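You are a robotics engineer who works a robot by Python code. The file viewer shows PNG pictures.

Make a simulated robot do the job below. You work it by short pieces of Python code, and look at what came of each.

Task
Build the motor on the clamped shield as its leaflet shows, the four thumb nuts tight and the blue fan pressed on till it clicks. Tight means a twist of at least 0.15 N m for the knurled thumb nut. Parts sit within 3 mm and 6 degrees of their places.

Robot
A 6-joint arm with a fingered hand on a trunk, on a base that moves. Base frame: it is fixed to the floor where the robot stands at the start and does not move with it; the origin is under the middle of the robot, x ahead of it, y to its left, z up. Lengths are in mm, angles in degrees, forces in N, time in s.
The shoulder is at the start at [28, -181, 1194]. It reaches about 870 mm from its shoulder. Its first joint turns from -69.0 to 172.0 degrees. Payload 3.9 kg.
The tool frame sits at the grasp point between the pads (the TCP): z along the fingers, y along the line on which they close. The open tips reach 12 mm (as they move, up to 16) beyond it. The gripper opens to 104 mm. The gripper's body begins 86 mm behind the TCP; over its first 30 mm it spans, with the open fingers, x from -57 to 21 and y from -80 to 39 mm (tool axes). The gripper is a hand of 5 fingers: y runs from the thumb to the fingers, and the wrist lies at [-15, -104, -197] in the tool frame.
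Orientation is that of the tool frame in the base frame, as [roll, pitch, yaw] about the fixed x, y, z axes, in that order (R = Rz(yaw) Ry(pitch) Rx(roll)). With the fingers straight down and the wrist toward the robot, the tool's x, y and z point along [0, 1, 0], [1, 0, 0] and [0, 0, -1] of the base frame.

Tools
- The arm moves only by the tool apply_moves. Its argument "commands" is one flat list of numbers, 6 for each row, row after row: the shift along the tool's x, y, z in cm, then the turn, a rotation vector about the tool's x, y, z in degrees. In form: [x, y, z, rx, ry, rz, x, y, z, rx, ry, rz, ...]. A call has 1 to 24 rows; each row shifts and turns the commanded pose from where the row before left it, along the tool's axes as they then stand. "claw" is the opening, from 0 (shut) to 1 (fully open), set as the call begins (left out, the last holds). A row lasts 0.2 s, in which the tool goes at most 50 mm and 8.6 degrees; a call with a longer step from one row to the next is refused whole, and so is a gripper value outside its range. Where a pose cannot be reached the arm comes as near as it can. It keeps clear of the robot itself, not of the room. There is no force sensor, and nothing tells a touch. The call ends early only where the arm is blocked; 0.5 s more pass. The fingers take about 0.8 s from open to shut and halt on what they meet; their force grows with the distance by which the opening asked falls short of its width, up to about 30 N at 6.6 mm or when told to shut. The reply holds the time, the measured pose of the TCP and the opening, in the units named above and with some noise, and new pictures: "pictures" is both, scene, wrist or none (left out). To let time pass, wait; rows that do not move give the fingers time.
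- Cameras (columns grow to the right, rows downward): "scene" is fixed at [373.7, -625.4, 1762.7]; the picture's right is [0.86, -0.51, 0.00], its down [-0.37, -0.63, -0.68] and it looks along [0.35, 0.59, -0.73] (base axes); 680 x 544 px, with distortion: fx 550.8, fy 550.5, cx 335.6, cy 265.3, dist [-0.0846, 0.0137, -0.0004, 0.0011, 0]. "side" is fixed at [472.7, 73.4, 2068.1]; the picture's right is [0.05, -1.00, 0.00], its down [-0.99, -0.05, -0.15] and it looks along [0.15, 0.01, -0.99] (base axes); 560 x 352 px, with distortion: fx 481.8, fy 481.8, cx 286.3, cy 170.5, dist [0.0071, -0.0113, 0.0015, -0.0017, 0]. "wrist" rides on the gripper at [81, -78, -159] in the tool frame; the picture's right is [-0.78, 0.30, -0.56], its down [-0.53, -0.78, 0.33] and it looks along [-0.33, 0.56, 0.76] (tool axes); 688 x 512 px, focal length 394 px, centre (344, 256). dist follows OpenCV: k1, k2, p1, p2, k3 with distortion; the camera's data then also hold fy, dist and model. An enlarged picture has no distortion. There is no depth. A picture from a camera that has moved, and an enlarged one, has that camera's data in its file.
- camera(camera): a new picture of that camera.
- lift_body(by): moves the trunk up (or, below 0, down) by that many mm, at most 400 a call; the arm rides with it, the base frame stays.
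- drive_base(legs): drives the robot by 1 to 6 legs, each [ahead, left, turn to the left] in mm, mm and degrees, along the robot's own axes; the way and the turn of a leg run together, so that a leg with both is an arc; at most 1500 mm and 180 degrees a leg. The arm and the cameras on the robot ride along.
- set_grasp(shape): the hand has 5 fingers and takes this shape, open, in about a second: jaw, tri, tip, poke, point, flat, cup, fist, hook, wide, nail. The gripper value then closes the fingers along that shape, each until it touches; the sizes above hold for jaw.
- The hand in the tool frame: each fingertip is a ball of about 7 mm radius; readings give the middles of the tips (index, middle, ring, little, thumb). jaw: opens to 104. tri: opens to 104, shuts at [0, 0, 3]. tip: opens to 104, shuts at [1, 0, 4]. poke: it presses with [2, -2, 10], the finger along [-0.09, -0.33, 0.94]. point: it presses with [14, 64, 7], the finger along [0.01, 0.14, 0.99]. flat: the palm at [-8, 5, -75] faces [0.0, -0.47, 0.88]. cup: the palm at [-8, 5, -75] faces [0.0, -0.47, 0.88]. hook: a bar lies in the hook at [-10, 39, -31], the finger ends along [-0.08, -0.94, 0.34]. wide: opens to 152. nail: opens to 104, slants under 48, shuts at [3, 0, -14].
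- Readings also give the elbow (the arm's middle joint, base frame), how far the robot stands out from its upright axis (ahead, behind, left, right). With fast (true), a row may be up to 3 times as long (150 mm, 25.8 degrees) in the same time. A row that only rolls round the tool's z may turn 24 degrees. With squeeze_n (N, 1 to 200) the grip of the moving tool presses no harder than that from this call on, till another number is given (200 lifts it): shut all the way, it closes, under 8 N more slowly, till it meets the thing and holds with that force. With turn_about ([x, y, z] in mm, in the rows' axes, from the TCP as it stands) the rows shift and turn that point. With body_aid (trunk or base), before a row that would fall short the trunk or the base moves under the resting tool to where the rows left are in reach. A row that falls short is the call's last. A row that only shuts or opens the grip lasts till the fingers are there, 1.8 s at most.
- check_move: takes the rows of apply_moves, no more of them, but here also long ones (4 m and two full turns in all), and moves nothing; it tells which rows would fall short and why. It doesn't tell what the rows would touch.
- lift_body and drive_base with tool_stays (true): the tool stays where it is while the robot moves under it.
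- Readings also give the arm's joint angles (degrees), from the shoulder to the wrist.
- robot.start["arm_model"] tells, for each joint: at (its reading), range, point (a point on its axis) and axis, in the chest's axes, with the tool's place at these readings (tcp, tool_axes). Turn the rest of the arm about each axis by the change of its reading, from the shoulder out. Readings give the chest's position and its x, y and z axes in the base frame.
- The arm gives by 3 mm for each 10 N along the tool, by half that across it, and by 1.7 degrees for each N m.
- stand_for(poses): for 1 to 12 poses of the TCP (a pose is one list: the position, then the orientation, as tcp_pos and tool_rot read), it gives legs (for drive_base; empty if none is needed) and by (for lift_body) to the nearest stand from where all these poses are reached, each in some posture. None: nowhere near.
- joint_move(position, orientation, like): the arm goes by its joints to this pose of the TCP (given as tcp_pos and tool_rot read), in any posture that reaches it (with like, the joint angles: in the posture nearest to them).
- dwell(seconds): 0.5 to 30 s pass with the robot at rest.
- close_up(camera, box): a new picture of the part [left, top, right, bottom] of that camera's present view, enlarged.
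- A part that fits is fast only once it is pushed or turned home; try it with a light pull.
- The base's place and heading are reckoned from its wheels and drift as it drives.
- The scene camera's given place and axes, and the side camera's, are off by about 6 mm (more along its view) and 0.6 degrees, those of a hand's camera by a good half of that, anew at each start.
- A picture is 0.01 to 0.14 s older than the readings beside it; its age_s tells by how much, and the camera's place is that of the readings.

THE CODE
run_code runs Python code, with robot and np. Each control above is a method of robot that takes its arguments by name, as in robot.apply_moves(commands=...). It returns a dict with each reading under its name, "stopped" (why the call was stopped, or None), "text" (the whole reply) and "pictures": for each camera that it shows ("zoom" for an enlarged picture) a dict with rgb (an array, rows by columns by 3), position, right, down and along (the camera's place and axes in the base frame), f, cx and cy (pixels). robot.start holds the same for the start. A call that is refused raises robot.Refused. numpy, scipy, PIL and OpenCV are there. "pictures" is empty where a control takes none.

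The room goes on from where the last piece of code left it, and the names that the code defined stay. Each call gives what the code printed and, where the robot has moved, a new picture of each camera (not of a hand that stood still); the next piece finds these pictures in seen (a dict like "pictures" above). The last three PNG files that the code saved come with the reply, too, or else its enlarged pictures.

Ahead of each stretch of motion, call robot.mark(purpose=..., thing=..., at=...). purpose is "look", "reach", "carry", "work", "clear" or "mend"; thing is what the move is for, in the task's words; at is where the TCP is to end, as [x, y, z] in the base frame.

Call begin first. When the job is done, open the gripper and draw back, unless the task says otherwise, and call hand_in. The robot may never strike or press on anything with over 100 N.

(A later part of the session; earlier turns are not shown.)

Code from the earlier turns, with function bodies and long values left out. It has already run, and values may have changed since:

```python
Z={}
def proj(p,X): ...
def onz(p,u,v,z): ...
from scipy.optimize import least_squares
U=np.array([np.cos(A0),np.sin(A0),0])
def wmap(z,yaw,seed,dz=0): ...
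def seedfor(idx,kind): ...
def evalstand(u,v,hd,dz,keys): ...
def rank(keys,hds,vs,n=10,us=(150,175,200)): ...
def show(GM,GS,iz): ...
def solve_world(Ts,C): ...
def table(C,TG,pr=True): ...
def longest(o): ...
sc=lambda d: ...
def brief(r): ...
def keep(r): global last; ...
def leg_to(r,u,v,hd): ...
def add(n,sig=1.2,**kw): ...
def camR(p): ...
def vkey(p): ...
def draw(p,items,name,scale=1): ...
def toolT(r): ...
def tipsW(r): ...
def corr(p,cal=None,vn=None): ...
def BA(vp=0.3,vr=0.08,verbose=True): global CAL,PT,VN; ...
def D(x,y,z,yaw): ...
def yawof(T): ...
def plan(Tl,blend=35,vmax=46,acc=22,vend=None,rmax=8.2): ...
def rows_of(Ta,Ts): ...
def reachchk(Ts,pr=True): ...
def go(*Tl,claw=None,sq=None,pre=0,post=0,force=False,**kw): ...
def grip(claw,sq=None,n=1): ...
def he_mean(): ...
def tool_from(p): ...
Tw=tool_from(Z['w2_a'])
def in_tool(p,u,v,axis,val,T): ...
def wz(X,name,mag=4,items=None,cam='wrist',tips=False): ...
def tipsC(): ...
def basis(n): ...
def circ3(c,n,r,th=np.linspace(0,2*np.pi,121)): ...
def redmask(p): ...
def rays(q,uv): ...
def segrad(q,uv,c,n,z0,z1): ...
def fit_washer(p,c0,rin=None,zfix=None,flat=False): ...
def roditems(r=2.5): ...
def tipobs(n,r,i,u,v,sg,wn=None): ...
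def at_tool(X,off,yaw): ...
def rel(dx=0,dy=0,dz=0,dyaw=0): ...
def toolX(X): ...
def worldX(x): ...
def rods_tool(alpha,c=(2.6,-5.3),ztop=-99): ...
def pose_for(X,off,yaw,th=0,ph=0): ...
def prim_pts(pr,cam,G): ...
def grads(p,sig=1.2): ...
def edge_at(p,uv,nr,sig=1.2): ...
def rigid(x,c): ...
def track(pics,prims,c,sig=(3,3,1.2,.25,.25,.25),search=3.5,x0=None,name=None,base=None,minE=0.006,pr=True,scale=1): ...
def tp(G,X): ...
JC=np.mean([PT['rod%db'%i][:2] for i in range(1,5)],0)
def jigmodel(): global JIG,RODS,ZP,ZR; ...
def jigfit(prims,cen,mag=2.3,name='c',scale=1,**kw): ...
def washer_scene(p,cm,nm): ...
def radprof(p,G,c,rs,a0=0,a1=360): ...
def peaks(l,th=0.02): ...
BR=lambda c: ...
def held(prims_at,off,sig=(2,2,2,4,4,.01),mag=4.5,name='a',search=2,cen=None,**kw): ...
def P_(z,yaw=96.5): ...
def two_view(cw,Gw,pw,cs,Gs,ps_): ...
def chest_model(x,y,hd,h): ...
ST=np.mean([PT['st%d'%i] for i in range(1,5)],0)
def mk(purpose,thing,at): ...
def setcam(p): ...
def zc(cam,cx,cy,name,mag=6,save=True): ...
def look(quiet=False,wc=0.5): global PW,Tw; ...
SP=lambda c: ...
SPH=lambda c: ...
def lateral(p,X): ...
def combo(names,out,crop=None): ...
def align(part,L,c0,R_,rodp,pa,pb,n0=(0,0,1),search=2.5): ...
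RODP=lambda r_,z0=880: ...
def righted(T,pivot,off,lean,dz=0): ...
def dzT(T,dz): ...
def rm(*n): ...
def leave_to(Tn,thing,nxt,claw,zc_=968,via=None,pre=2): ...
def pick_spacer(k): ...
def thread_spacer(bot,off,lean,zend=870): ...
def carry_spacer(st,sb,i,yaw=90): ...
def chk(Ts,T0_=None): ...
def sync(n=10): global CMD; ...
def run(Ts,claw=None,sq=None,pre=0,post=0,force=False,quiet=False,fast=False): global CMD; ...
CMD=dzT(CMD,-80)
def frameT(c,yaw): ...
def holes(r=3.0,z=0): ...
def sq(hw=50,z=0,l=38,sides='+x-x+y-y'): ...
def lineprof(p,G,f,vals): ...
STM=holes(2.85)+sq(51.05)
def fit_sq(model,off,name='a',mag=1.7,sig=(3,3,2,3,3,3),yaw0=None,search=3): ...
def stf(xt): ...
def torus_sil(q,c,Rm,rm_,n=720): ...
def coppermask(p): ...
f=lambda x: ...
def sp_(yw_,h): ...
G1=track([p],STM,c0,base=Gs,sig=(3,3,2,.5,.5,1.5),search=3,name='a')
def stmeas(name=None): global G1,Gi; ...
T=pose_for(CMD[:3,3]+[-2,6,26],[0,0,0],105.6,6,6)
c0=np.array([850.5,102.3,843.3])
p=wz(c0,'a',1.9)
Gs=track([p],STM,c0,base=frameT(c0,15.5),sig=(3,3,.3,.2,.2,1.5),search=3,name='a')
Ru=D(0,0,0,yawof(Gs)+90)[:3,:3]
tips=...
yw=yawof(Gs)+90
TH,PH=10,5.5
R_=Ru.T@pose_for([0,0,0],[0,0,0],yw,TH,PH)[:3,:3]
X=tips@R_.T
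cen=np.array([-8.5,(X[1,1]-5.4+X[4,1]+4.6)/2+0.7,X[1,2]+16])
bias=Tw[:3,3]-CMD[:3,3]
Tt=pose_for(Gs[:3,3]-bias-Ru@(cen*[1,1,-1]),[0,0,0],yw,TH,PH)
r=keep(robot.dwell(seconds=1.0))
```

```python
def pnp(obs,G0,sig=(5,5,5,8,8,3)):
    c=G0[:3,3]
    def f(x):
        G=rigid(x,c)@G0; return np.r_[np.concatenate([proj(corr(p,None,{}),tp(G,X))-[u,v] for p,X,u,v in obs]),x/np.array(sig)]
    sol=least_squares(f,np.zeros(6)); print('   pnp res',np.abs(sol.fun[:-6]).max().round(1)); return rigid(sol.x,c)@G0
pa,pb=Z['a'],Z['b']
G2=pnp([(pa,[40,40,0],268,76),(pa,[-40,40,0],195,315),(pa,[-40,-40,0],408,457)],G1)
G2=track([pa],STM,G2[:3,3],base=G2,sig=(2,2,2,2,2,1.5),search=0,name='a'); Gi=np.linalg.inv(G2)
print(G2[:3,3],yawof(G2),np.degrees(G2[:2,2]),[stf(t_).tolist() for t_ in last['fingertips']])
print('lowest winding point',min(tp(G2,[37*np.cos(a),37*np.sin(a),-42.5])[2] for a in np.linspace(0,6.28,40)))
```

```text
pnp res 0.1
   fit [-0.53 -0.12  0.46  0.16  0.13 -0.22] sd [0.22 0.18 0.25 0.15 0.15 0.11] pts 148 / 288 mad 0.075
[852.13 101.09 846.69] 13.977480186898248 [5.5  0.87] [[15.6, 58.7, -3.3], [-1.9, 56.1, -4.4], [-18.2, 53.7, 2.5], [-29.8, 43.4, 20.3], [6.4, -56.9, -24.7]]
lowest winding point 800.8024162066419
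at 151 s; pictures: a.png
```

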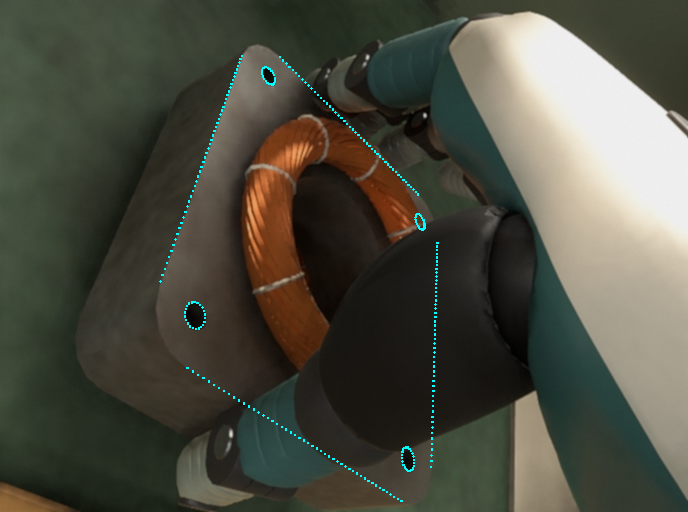

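```python
mk('mend','stator',[ST[0],ST[1],816])
r=go(rel(0,0,-11),vmax=4,acc=3)
r=grip(0.90,n=2); look()
c0=np.array([850.5,102.3,843.3]); p=wz(c0,'a',1.7); Gs=track([p],STM,c0,base=frameT(c0,14.5),sig=(3,3,.5,.3,.3,1.5),search=4,name='a'); Ru=D(0,0,0,yawof(Gs)+90)[:3,:3]
print(Gs[:3,3],yawof(Gs),Ru.T@(Gs[:3,3]-Tw[:3,3]))
q=corr(Z['sc_stator']); 
for uv in [(36,302),(200,412),(385,541)]: X=onz(q,*uv,811); print('board edge',X,'u',X@U)
print('stator u',Gs[:3,3]@U,'near face',Gs[:3,3]@U-51)
wz(ST+[0,0,10],'b',6,cam='scene');
```

```text
t 152.3 n 4 pos [847.1, 109.8, 832.8] rot [172.8, 10.3, 104.4] w 98.9 dev [-0.1  2.1  5.2] m 50 sv 76
t 154.2 n 2 pos [847.2, 108.9, 826.6] rot [174.6, 9.9, 104.8] w 137.8 dev [-0.   1.2 -1. ] m 50 sv 72
   tips [[6.0, 74.7, -8.2], [-11.6, 75.9, -6.1], [0.4, -75.9, -7.7]]
   read-cmd [-0.8  1.6 -1.2] rot [0.07 0.13 0.02]
   fit [ 0.23 -1.97  0.29 -0.01  0.01 -0.91] sd [0.24 0.16 0.27 0.16 0.16 0.12] pts 155 / 286 mad 0.061
[850.73 100.33 843.59] 13.591531783748394 [ -8.86   1.86 -16.62]
board edge [754.58 168.05 811.  ] u 771.0426306233261
board edge [780.4   83.98 811.  ] u 771.614916794556
board edge [806.42  -6.91 811.  ] u 770.4202287796738
stator u 843.68198963016 near face 792.68198963016
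at 154 s; pictures: scene, wrist, side, a.png, b.png
```

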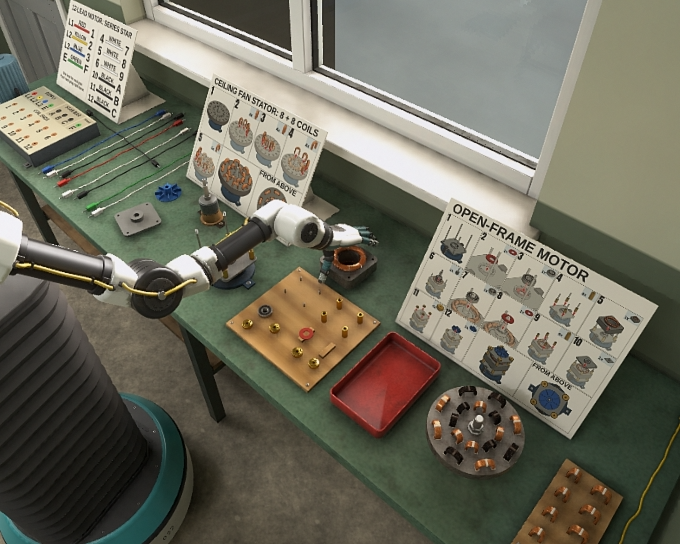

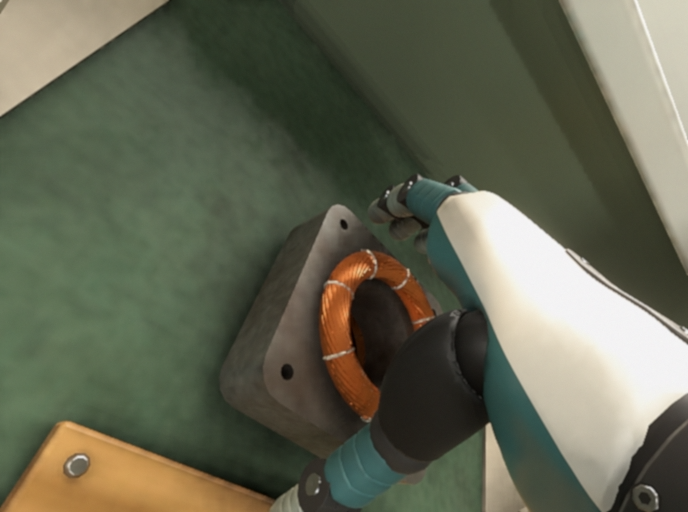

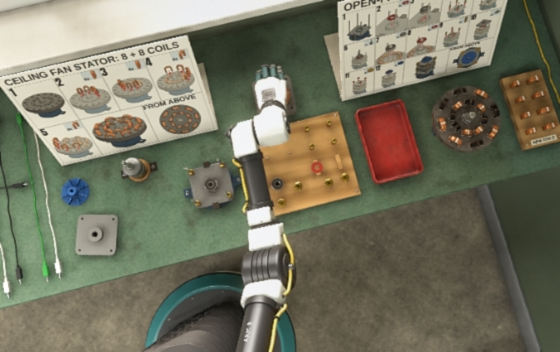

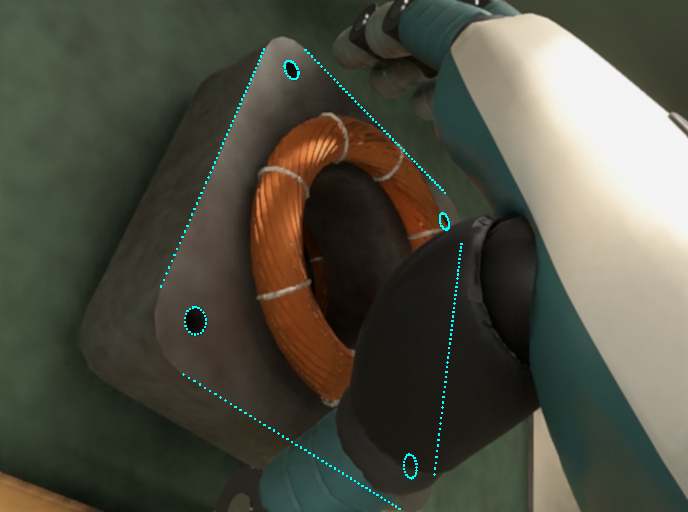

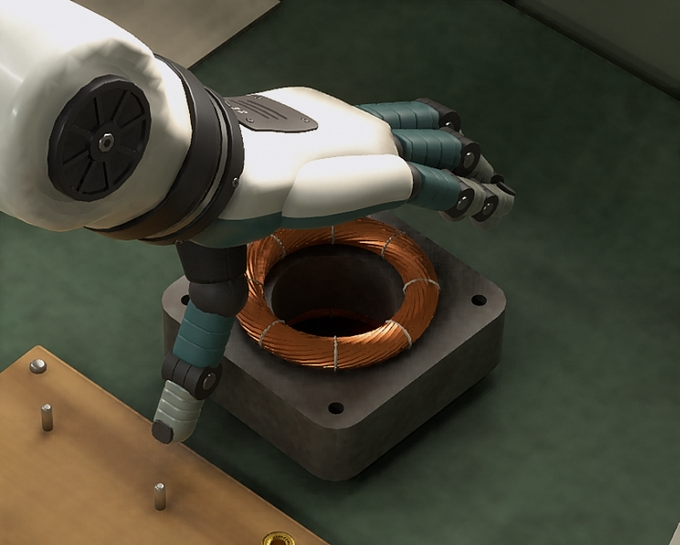

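```python
import inspect
from PIL import Image
look()
cc=np.array([850.7,100.3,843.5])
a=robot.camera(camera='wrist')['pictures']['wrist']
Image.fromarray(np.array(a['rgb']).astype('uint8')).resize((1032,768)).save('w.png')
p=wz(cc,'sc',5,cam='scene')
p=wz(cc,'sd',4,cam='side')
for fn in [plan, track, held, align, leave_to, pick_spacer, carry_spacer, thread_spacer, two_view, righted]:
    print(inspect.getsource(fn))
```

```text
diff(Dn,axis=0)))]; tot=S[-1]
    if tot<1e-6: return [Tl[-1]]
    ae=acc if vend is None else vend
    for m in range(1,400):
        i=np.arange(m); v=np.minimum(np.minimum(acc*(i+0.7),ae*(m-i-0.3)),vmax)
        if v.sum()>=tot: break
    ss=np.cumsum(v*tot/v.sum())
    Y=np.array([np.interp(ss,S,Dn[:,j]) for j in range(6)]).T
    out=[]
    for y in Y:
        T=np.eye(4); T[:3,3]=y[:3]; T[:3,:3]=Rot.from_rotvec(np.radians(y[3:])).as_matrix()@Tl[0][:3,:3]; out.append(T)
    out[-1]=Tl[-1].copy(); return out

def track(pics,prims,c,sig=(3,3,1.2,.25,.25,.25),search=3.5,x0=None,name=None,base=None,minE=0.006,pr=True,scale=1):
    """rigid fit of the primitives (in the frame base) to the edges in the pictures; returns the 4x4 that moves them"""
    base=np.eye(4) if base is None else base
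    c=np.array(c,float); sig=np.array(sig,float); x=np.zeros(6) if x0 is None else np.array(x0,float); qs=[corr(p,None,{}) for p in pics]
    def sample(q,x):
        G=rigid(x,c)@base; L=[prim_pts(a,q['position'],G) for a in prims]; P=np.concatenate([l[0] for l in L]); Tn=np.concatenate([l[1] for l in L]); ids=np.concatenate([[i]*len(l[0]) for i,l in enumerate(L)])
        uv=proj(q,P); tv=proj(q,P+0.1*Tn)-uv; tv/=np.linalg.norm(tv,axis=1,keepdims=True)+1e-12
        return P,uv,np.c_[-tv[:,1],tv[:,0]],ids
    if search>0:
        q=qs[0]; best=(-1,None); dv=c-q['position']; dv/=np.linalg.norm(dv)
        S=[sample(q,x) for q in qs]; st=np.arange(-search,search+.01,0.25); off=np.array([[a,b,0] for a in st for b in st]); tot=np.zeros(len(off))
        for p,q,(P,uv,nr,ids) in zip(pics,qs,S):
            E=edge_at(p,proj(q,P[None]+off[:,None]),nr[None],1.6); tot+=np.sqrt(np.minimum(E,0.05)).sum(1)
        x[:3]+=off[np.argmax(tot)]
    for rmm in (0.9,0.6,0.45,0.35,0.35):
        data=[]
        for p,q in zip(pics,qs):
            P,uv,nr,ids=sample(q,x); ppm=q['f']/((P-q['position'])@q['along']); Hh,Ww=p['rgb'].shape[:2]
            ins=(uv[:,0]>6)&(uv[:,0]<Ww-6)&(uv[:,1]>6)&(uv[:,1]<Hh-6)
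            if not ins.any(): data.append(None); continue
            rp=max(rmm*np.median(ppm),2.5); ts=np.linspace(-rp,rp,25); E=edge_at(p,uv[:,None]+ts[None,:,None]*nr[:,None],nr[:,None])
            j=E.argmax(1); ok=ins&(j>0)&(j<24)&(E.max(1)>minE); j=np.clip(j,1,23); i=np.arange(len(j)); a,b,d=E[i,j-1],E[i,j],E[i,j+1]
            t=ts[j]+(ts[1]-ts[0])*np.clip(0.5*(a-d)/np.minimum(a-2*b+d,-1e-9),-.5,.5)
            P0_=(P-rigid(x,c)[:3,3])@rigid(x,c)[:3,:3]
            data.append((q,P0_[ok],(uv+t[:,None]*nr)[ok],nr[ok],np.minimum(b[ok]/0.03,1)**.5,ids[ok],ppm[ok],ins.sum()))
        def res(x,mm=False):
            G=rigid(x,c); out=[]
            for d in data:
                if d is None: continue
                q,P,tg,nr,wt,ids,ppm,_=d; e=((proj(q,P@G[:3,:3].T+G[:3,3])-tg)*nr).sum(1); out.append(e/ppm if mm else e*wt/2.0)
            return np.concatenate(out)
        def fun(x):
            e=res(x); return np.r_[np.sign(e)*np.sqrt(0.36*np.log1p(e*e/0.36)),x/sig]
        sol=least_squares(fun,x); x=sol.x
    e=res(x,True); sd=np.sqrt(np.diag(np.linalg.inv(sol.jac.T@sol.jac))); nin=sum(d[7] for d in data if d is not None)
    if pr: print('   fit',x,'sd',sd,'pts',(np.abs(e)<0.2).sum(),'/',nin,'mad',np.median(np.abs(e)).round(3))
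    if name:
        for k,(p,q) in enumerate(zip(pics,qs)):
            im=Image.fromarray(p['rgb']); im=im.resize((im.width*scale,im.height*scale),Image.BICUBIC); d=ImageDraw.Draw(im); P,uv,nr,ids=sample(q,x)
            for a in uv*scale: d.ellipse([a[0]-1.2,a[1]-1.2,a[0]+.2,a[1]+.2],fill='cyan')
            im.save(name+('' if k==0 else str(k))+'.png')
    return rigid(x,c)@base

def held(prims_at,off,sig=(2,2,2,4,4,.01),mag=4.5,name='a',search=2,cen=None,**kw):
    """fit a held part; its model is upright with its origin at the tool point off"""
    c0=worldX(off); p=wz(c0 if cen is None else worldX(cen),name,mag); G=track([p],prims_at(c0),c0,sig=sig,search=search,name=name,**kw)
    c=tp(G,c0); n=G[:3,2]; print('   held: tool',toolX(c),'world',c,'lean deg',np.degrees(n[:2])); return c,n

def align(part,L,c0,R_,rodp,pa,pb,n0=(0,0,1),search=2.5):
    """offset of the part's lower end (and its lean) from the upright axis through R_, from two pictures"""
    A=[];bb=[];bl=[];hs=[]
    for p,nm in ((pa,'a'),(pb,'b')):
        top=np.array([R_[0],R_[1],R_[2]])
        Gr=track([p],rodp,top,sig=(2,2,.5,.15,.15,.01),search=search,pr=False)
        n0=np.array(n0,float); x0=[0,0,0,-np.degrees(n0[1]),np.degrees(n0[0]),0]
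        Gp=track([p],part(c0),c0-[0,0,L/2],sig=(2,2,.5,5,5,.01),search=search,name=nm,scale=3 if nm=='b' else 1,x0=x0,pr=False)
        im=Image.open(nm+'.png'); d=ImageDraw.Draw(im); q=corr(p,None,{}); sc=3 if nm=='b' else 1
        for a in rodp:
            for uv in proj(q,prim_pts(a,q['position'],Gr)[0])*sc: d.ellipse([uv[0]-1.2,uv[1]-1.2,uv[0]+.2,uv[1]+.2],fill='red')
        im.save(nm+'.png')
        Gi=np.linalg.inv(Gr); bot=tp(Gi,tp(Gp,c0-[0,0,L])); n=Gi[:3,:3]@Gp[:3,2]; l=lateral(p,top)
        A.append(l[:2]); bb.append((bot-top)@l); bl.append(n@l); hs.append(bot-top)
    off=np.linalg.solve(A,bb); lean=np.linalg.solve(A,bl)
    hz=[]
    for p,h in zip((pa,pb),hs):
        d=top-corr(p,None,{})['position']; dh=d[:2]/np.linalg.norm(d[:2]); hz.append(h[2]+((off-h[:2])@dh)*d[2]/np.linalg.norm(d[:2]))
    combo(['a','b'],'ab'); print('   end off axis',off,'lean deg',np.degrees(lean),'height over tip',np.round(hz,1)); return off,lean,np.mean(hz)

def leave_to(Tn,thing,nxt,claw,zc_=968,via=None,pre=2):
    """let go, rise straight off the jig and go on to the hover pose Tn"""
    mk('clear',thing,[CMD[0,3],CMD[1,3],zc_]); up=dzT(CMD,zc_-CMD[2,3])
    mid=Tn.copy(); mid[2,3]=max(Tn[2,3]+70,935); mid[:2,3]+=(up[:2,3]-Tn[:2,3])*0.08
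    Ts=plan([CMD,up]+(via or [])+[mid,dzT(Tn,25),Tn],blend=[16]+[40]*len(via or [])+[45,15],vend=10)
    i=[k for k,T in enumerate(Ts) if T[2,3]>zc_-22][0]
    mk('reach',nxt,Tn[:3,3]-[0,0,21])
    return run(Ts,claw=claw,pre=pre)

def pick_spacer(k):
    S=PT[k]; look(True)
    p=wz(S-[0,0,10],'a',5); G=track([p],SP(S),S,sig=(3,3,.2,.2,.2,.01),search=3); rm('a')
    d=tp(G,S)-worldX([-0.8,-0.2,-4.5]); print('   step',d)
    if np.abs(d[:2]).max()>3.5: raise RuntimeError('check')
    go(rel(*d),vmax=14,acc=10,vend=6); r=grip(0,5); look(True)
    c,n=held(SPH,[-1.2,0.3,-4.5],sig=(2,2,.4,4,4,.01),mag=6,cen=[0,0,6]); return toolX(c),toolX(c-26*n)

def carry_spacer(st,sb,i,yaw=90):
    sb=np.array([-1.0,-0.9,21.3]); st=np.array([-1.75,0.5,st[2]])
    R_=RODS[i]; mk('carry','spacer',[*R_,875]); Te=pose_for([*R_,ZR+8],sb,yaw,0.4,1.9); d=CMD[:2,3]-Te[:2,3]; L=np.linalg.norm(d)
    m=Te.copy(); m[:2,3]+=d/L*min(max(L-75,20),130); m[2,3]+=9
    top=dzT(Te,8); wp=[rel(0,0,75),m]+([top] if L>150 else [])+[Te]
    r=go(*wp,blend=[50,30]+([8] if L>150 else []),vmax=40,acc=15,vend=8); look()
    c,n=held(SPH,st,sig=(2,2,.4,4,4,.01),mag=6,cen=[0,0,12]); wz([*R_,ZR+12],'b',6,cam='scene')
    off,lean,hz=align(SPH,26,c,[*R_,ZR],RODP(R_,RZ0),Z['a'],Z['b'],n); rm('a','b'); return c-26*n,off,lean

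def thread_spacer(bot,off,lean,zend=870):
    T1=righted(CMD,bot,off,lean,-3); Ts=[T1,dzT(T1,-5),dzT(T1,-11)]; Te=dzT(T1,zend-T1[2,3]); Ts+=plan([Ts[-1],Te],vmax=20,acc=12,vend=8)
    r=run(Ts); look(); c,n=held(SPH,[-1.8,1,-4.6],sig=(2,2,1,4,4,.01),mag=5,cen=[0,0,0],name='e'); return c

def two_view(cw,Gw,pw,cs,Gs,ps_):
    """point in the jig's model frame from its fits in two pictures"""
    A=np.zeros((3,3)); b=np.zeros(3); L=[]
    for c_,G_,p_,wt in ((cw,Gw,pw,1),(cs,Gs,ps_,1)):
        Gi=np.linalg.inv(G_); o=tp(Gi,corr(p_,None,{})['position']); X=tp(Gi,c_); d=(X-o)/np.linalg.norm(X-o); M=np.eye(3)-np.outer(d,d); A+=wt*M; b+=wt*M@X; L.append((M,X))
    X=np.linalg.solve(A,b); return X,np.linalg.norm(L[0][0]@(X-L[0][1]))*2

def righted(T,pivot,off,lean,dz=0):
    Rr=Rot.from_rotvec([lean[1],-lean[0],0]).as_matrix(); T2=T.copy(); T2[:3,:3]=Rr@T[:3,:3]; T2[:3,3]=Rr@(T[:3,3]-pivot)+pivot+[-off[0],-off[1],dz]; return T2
at 154 s; pictures: w.png, sc.png, sd.png
```

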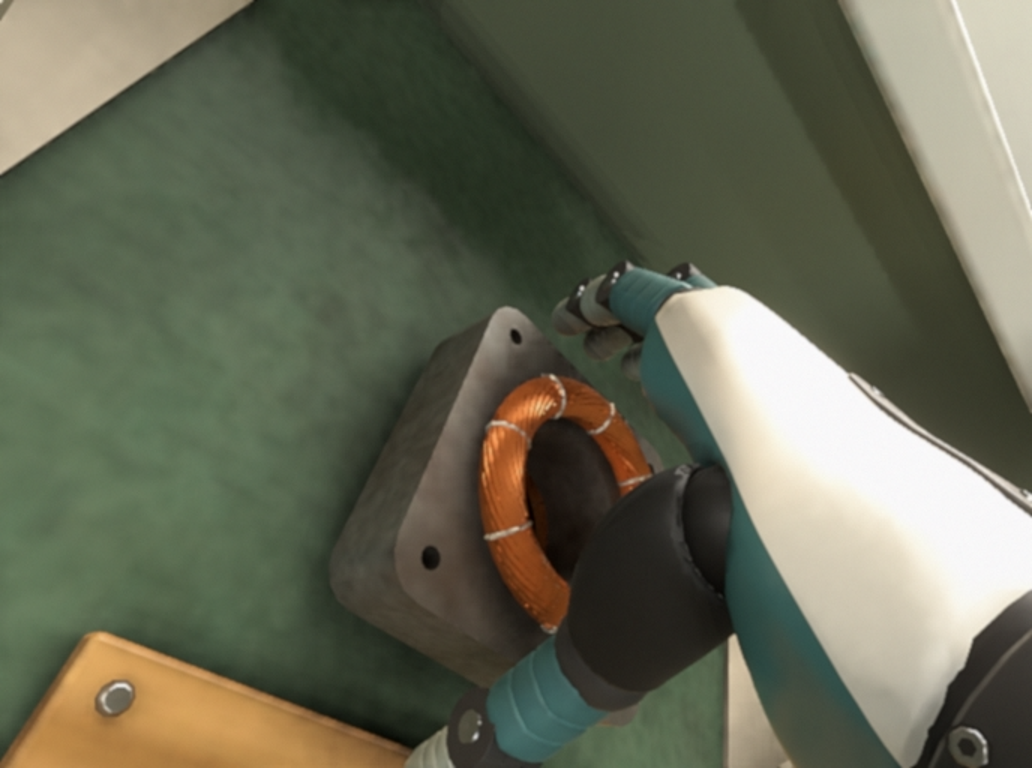

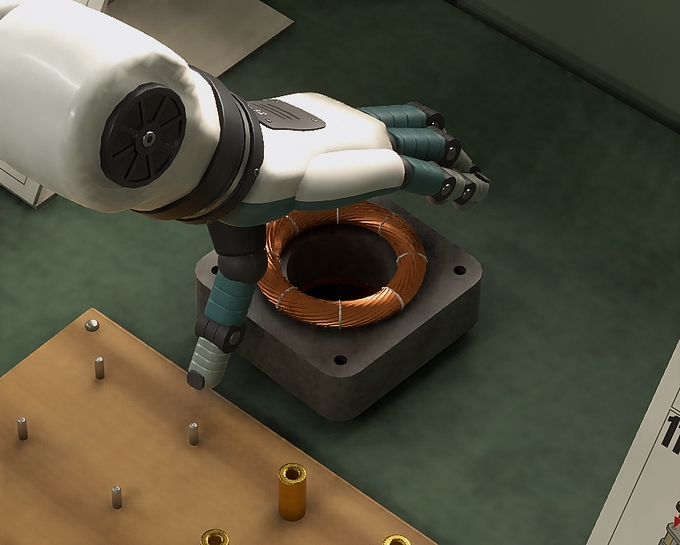

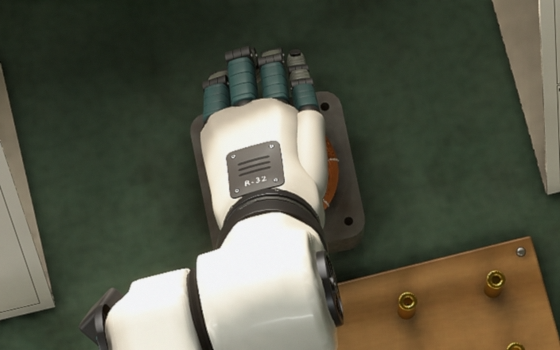

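```python
cs=Gs[:3,3].copy(); yw=yawof(Gs)+90
def stpose(depth,xo=-8,yo=3.0,th=1,ph=1.5,c=None,yaw=None):
    c=cs if c is None else c; yaw=yw if yaw is None else yaw
    T=pose_for(c,[0,0,0],yaw,th,ph); R0=D(0,0,0,yaw)[:3,:3]; T[:3,3]=c-R0@np.array([xo,yo,-depth]); return T
T1=stpose(24.5); T2=stpose(28.5); T3=stpose(30.5)
print(T1[:3,3],T2[:3,3])
mk('reach','stator',T2[:3,3])
r=go(T1,claw=0.79,vmax=8,acc=6,rmax=4); print(r['fingertips'])
r=run([dzT(T1,-2),T2],claw=0.725); print(r['fingertips'])
look()
p=wz(cs,'a',1.7); p=wz(cs,'sc',6,cam='scene'); p=wz(cs,'sd',5,cam='side')
```

```text
[845.94 107.4  819.09] [845.94 107.4  815.09]
t 155.5 n 4 pos [846.5, 109.2, 821.2] rot [178.4, 1.0, 103.5] w 119.7 dev [0.6 1.8 2.1] m 45 sv 54
[[7.3, 62.4, -1.4], [-10.9, 62.2, 1.5], [-28.0, 65.4, -2.4], [-43.3, 59.1, -21.2], [-0.2, -57.2, 0.3]]
t 156.5 n 2 pos [846.2, 107.8, 819.2] rot [178.3, 1.1, 103.7] w 117.2 dev [0.3 0.4 4.1] m 45 sv 54
[[6.3, 60.8, -1.1], [-10.6, 58.4, 1.8], [-27.9, 63.0, -0.1], [-43.3, 59.1, -21.2], [-0.1, -53.5, 0.7]]
   read-cmd [0.1 1.3 4.8] rot [ 0.02 -0.13  0.16]
at 156 s; pictures: scene, wrist, side, a.png, sc.png, sd.png
```

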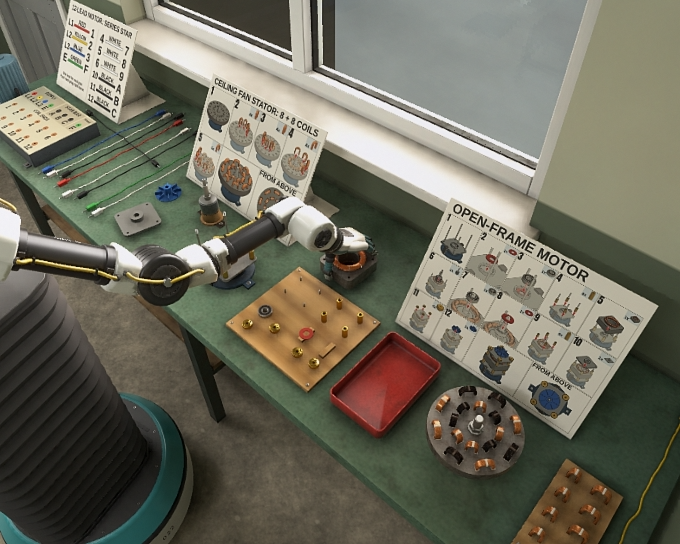

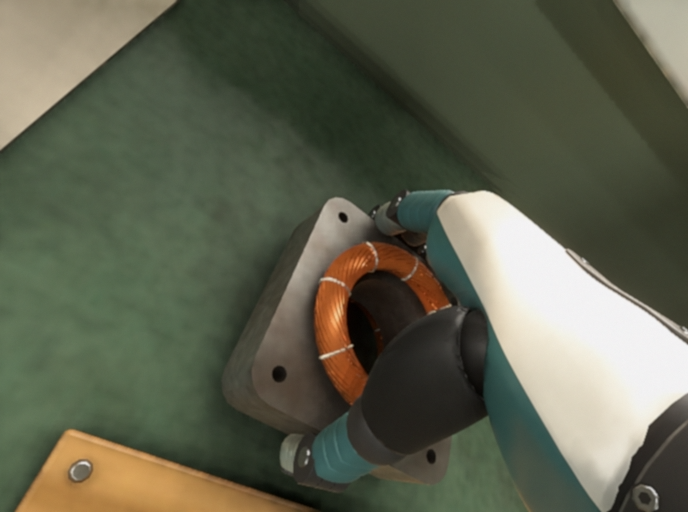

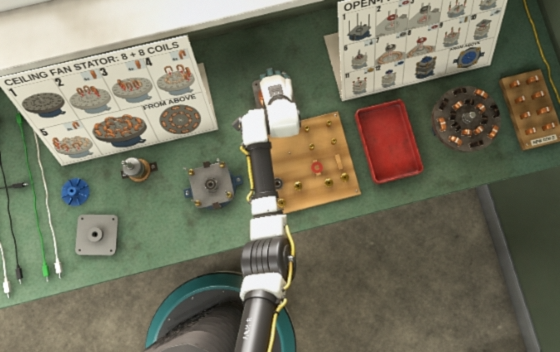

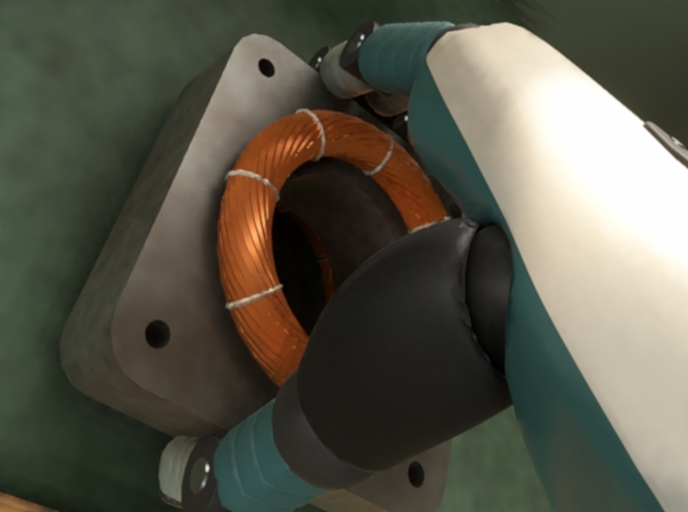

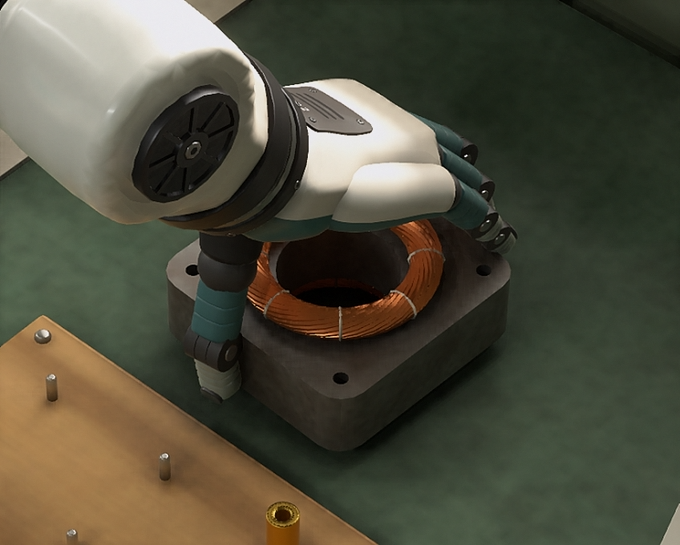

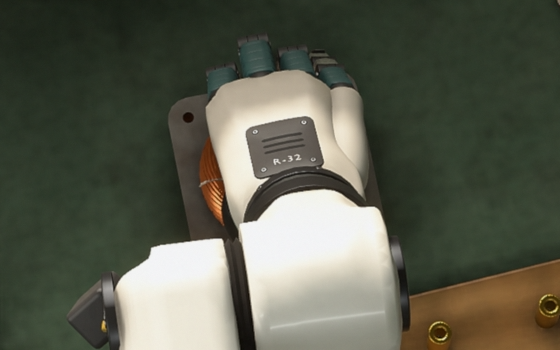

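```python
mk('carry','stator',[*JC,874])
r=run([],claw=0.56,sq=200,pre=3); print(r['fingertips'])
SO=[-8,3,-24]; Ru=D(0,0,0,yw)[:3,:3]
stmeas()
r=go(rel(0,0,18),vmax=5,acc=3); print(r['fingertips'])
stmeas('a')
p=wz(cs,'sc',6,cam='scene')
```

```text
t 157.6 n 3 pos [845.2, 107.1, 819.0] rot [178.4, 1.2, 103.9] w 101.3 dev [-0.7 -0.3  3.9] m 42 sv 50
[[6.4, 63.8, -1.8], [-10.7, 60.5, 1.5], [-27.8, 61.9, -0.9], [-43.0, 60.4, -20.3], [1.5, -52.0, 2.7]]
   read-cmd [-0.7 -0.   4. ] rot [-0.13 -0.18  0.28]
   stator [850.91 100.95 843.25] yaw 12.75 lean [ 0.04 -0.17] in tool [ -8.07   4.64 -23.86] tips [[15.1, 59.5, -20.7], [-2.1, 56.6, -23.7], [7.8, -56.0, -28.4]]
t 159.1 n 5 pos [846.3, 108.7, 827.1] rot [178.8, 0.8, 103.6] w 102.1 dev [ 0.4  1.3 -6. ] m 43 sv 52
[[6.6, 62.4, -0.8], [-10.7, 60.5, 1.5], [-27.1, 62.0, -0.5], [-42.1, 57.5, -19.6], [-1.3, -50.8, 3.2]]
   read-cmd [-0.3  1.8 -6.5] rot [ 0.19  0.37 -0.07]
   stator [847.19 102.33 851.18] yaw 14.15 lean [ 1.75 -1.48] in tool [ -7.37   0.37 -24.49] tips [[12.3, 63.2, -21.5], [-5.1, 61.2, -23.1], [5.3, -49.8, -30.2]]
at 159 s; pictures: scene, wrist, side, a.png, sc.png
```

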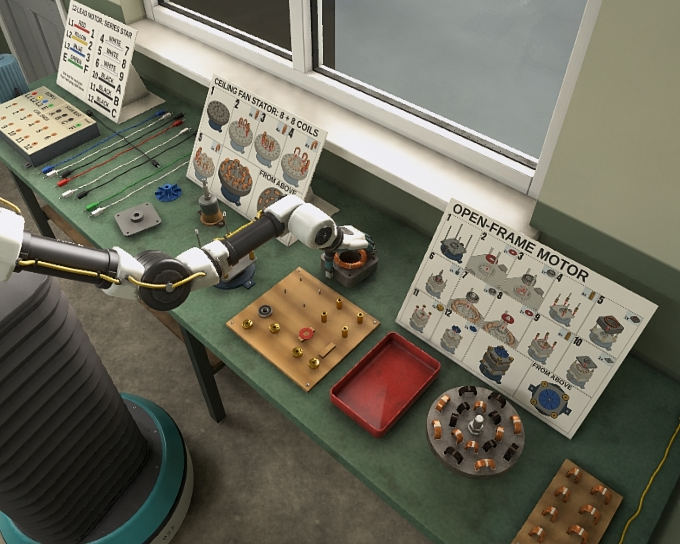

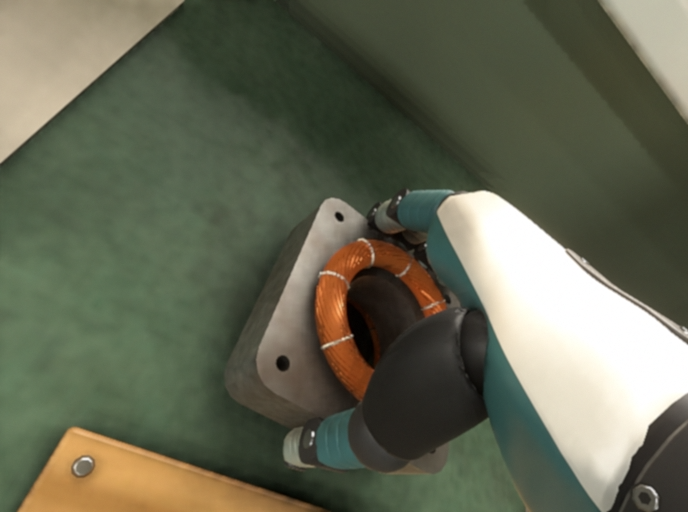

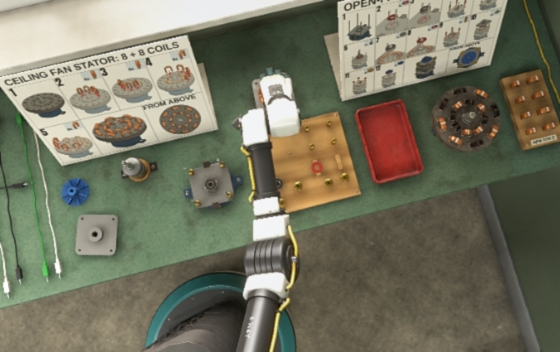

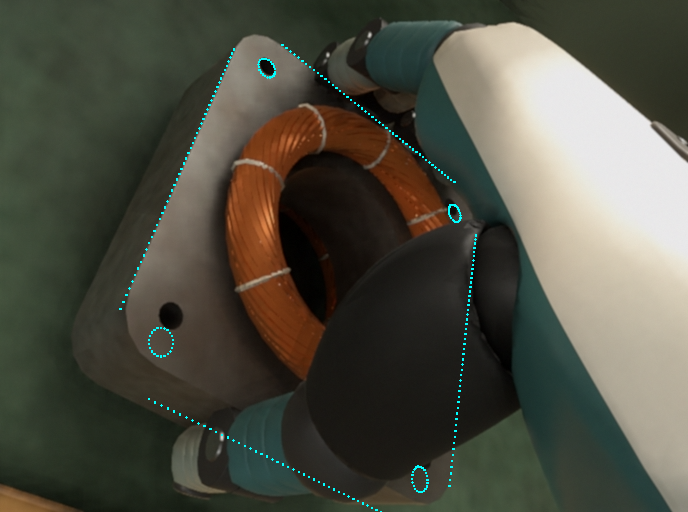

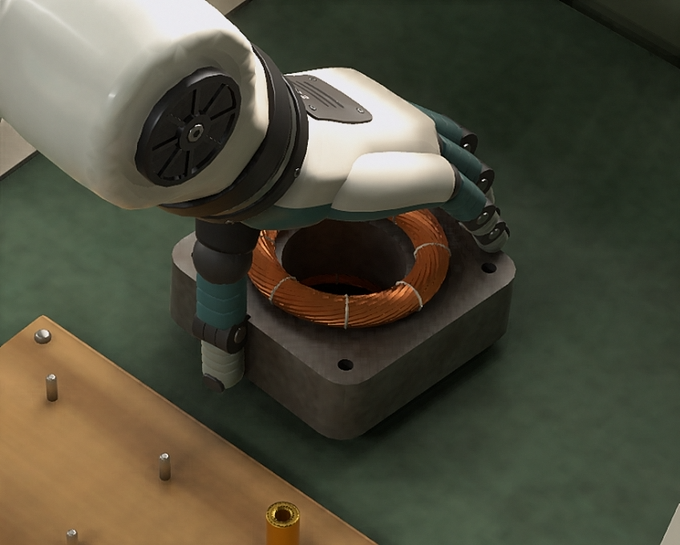

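```python
print(holes, STM[:3])
from scipy import ndimage as ndi
def blob(p,u,v,R=14):
    g=np.array(p['rgb']).astype(float).mean(2); g=ndi.gaussian_filter(g,1.0)
    for it in range(2):
        x0,y0=int(max(u-R,0)),int(max(v-R,0)); w=g[y0:int(v+R+1),x0:int(u+R+1)]
        gs=ndi.gaussian_filter(w,2); j=np.unravel_index(gs.argmin(),w.shape); lo=w[j]; hi=np.percentile(w,70); m=w<(lo+hi)/2
        lab,_=ndi.label(m); m=lab==lab[j]; yy,xx=np.nonzero(m); u,v=x0+xx.mean()+.5,y0+yy.mean()+.5
    return u,v,m.sum()
pa=Z['a']; pb=Z['sc']
for p,u,v in [(pa,267,67),(pa,171,315),(pa,454,213),(pb,488,268),(pb,345,365)]:
    print(np.round(blob(p,u,v,20 if p is pa else 12),1))
for h in [(40,40),(40,-40),(-40,40),(-40,-40)]:
    X=tp(G1,[h[0],h[1],0]); print(h,proj(corr(pa,None,{}),X),proj(corr(pb,None,{}),X))
```

```text
<function holes at 0x7fae01a4bc40> [('circ', [-40, -40, 0], 2.85), ('circ', [-40, 40, 0], 2.85), ('circ', [40, -40, 0], 2.85)]
[267.2  66.7 190. ]
[170.8 316.2 483. ]
[444.9 197.3 336. ]
[487.6 267.7  96. ]
[345.4 364.7 134. ]
(40, 40) [267.37  68.63] [325.97 157.04]
(40, -40) [455.1  213.82] [474.93 262.23]
(-40, 40) [161.61 342.5 ] [183.87 256.4 ]
(-40, -40) [420.44 479.76] [333.54 367.95]
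at 159 s; pictures: none, as the robot has not moved
```

```python
obs=[(pa,[40,40,0],267.2,66.7),(pa,[-40,40,0],170.8,316.2),(pa,[40,-40,0],454,213),(pb,[40,-40,0],487.6,267.7),(pb,[-40,-40,0],345.4,364.7)]
def rep(G): print('   stator',G[:3,3].round(1),'yaw',round(yawof(G),2),'lean',np.degrees(G[:2,2]).round(1),'in tool',toolX(G[:3,3]).round(1))
Ga=pnp(obs[:3],G1); rep(Ga)
Gb=pnp(obs,G1); rep(Gb)
G1=track([pa],STM,Ga[:3,3],base=Ga,sig=(3,3,3,2,2,1.5),search=0,name='a',pr=True); rep(G1)
Gi=np.linalg.inv(G1); print([stf(t).tolist() for t in last['fingertips']])
for sx in (-1,1):
  for sy in (-1,1): print((sx,sy),tp(G1,[sx*28,sy*28,-43.3])[2].round(1))
```

```text
pnp res 0.0
   stator [850.5 103.  851.3] yaw 12.22 lean [6.  1.1] in tool [ -7.5   3.7 -24.6]
   pnp res 2.4
   stator [853.1 101.7 847.4] yaw 12.61 lean [3.9 0.8] in tool [ -9.3   5.9 -20.6]
   fit [ 2.47 -0.69 -2.7  -0.08 -1.5   0.74] sd [0.25 0.14 0.39 0.17 0.25 0.11] pts 139 / 288 mad 0.105
   stator [852.9 102.3 848.6] yaw 12.92 lean [4.5 1.2] in tool [ -8.7   5.9 -21.8]
[[15.7, 58.2, -15.3], [-1.7, 56.7, -17.6], [-18.0, 58.1, -15.3], [-32.9, 51.9, 3.4], [6.6, -53.9, -30.8]]
(-1, -1) 807.9
(-1, 1) 807.7
(1, -1) 803.3
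(1, 1) 803.1
at 159 s; pictures: a.png
```

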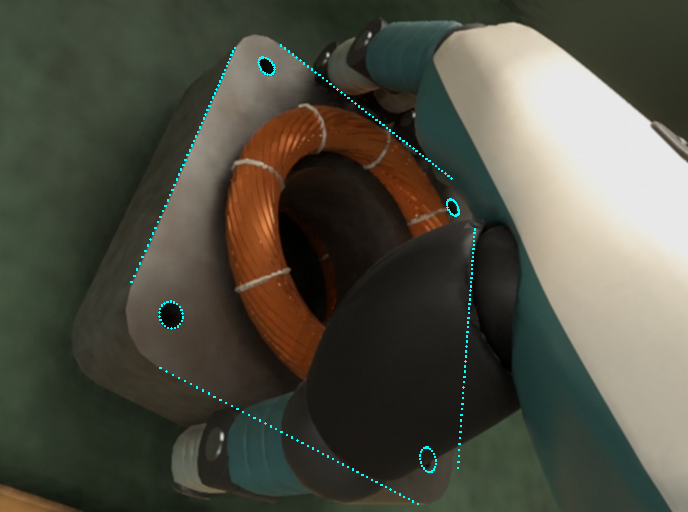

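```python
def holes_now():
    global pa,pb
    look(wc=0,quiet=False)
    pa=wz(Cfix,'a',1.7); pb=wz(cs,'sc',6,cam='scene')
    return pa,pb
Cfix=Tw[:3,3]+Ru@np.array(SO)
def hw(p,G,hs):
    out=[]
    for h in hs:
        uv=proj(corr(p,None,{}),tp(G,[h[0],h[1],0])); u,v,n=blob(p,uv[0],uv[1],18 if p['cam']=='wrist' else 11); out.append((p,[h[0],h[1],0],u,v))
    return out
def raw(p,u,v):
    d=np.array(p['along'])+np.array(p['right'])*(u-p['cx'])/p['f']+np.array(p['down'])*(v-p['cy'])/p['f']; return d
G0=G1.copy()
r=keep(robot.dwell(seconds=1.0)); print(r['time'],r['tcp_pos'],r['tool_rot'],r['fingertips'])
holes_now()
ob=hw(pa,G1,[(40,40),(-40,40)])+hw(pb,G1,[(40,-40),(-40,-40)]); print([np.round(o[2:],1).tolist() for o in ob])
G1=track([pa],STM,G1[:3,3],base=pnp(ob[:2],G1),sig=(3,3,3,2,2,1.5),search=0,name='a',pr=True); rep(G1)
Gi=np.linalg.inv(G1); print([stf(t).tolist() for t in last['fingertips']])
```

```text
160.1 [845.9, 108.0, 827.1] [178.7, 0.8, 103.6] [[7.3, 62.4, -0.4], [-10.7, 60.5, 1.5], [-27.1, 62.0, -0.5], [-42.2, 57.6, -19.8], [-1.3, -50.8, 3.2]]
   read-cmd [-0.8  1.1 -5.8] rot [ 0.17  0.31 -0.04]
[[268.9, 69.8], [173.1, 319.3], [489.5, 264.6], [347.6, 362.2]]
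   pnp res 0.0
   fit [ 0.75 -0.11 -1.03  0.41 -0.43  0.26] sd [0.18 0.12 0.29 0.17 0.19 0.09] pts 161 / 288 mad 0.058
   stator [853.2 101.5 847.6] yaw 13.37 lean [3.8 0.8] in tool [ -9.    6.6 -20.1]
[[16.2, 57.3, -14.9], [-1.8, 55.6, -16.7], [-18.2, 57.0, -14.3], [-33.0, 50.9, 4.8], [7.2, -55.1, -28.4]]
at 160 s; pictures: scene, wrist, side, sc.png, a.png
```

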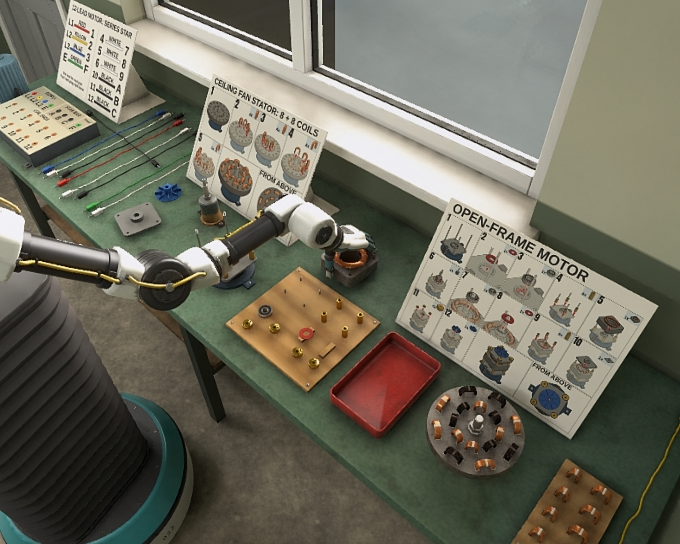

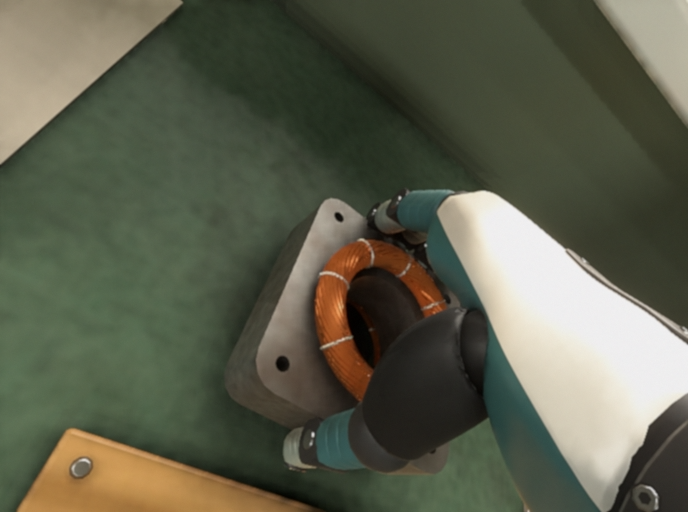

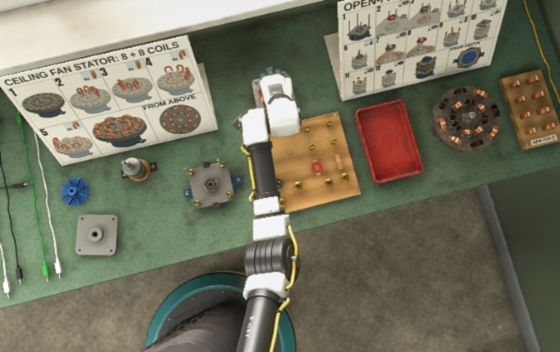

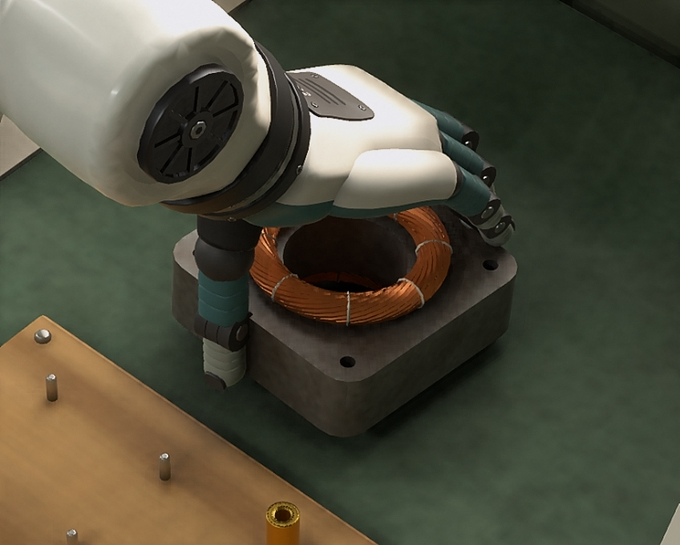

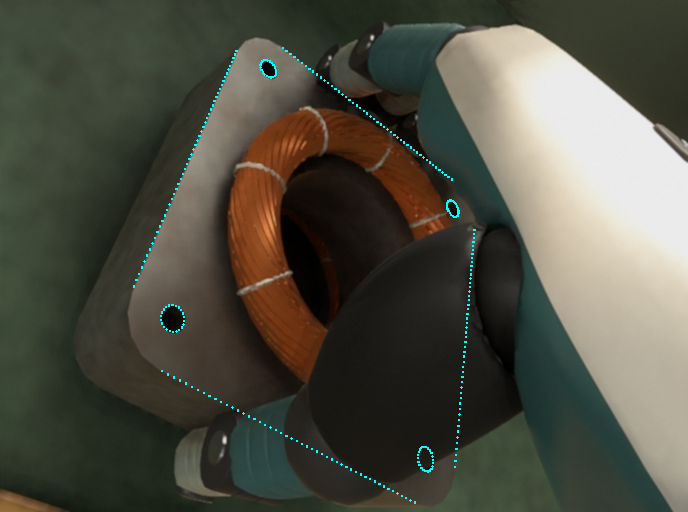

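```python
def inhand(pr=True,name='a'):
    """stator pose in the tool frame, from a wrist picture"""
    global G1,Gi,GH,pa
    look(wc=0,quiet=not pr); G=Tw@GH; pa=wz(Tw[:3,3]+Tw[:3,:3]@np.array([-8,3,-24.]),'a',1.7)
    ob=hw(pa,G,[(40,40),(-40,40)]); q=corr(pa,None,{})
    uv=[np.round(proj(corr(PW),q['position']+100*(lambda d:d)(np.array(q['along'])+np.array(q['right'])*(o[2]-q['cx'])/q['f']+np.array(q['down'])*(o[3]-q['cy'])/q['f'])),2).tolist() for o in ob]
    G1=track([pa],STM,G[:3,3],base=pnp(ob,G),sig=(3,3,3,2,2,1.5),search=0,name=name,pr=pr); Gi=np.linalg.inv(G1); GH=np.linalg.inv(Tw)@G1
    print('   holes px',uv); rep(G1); print('   tips',[stf(t).tolist() for t in last['fingertips']])
GH=np.linalg.inv(Tw)@G1
inhand()
n=np.radians([4.2,1.0])
Tn=righted(CMD,G1[:3,3]+[0,0,6],[0,0],n,22)
r=go(Tn,vmax=6,acc=2.5); print(r['fingertips'])
inhand(); p=wz(G1[:3,3],'sc',6,cam='scene')
```

```text
read-cmd [-0.8  1.1 -5.8] rot [ 0.17  0.31 -0.04]
   pnp res 0.0
   fit [ 0.15  0.11 -0.02  0.06  0.    0.08] sd [0.18 0.12 0.28 0.17 0.19 0.09] pts 161 / 288 mad 0.051
   holes px [[339.09, 217.28], [282.64, 364.04]]
   stator [853.3 101.4 847.6] yaw 13.38 lean [3.7 0.8] in tool [ -9.1   6.7 -20. ]
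   tips [[16.3, 57.2, -14.9], [-1.7, 55.5, -16.7], [-18.1, 56.9, -14.3], [-32.9, 50.8, 4.7], [7.3, -55.2, -28.2]]
t 161.8 n 6 pos [848.4, 109.8, 855.2] rot [174.5, 0.8, 103.4] w 102.1 dev [0.9 2.  0.5] m 52 sv 64
[[6.8, 61.6, -1.2], [-10.7, 60.5, 1.5], [-28.4, 61.2, -1.0], [-42.2, 57.6, -19.8], [1.2, -50.8, 3.0]]
   read-cmd [-0.1  1.5 -0.2] rot [ 0.13  0.36 -0.13]
   pnp res 0.0
   fit [-0.67  0.28  0.05  1.16  0.74 -0.16] sd [0.21 0.12 0.29 0.17 0.2  0.1 ] pts 137 / 288 mad 0.084
   holes px [[339.62, 216.69], [280.77, 361.73]]
   stator [853.5 102.3 875. ] yaw 12.36 lean [-0.3 -1. ] in tool [ -8.6   6.2 -19.8]
   tips [[16.0, 56.5, -14.2], [-1.6, 55.9, -16.5], [-19.2, 56.7, -13.4], [-32.6, 51.8, 5.4], [8.0, -55.0, -28.0]]
at 162 s; pictures: scene, wrist, side, a.png, sc.png
```

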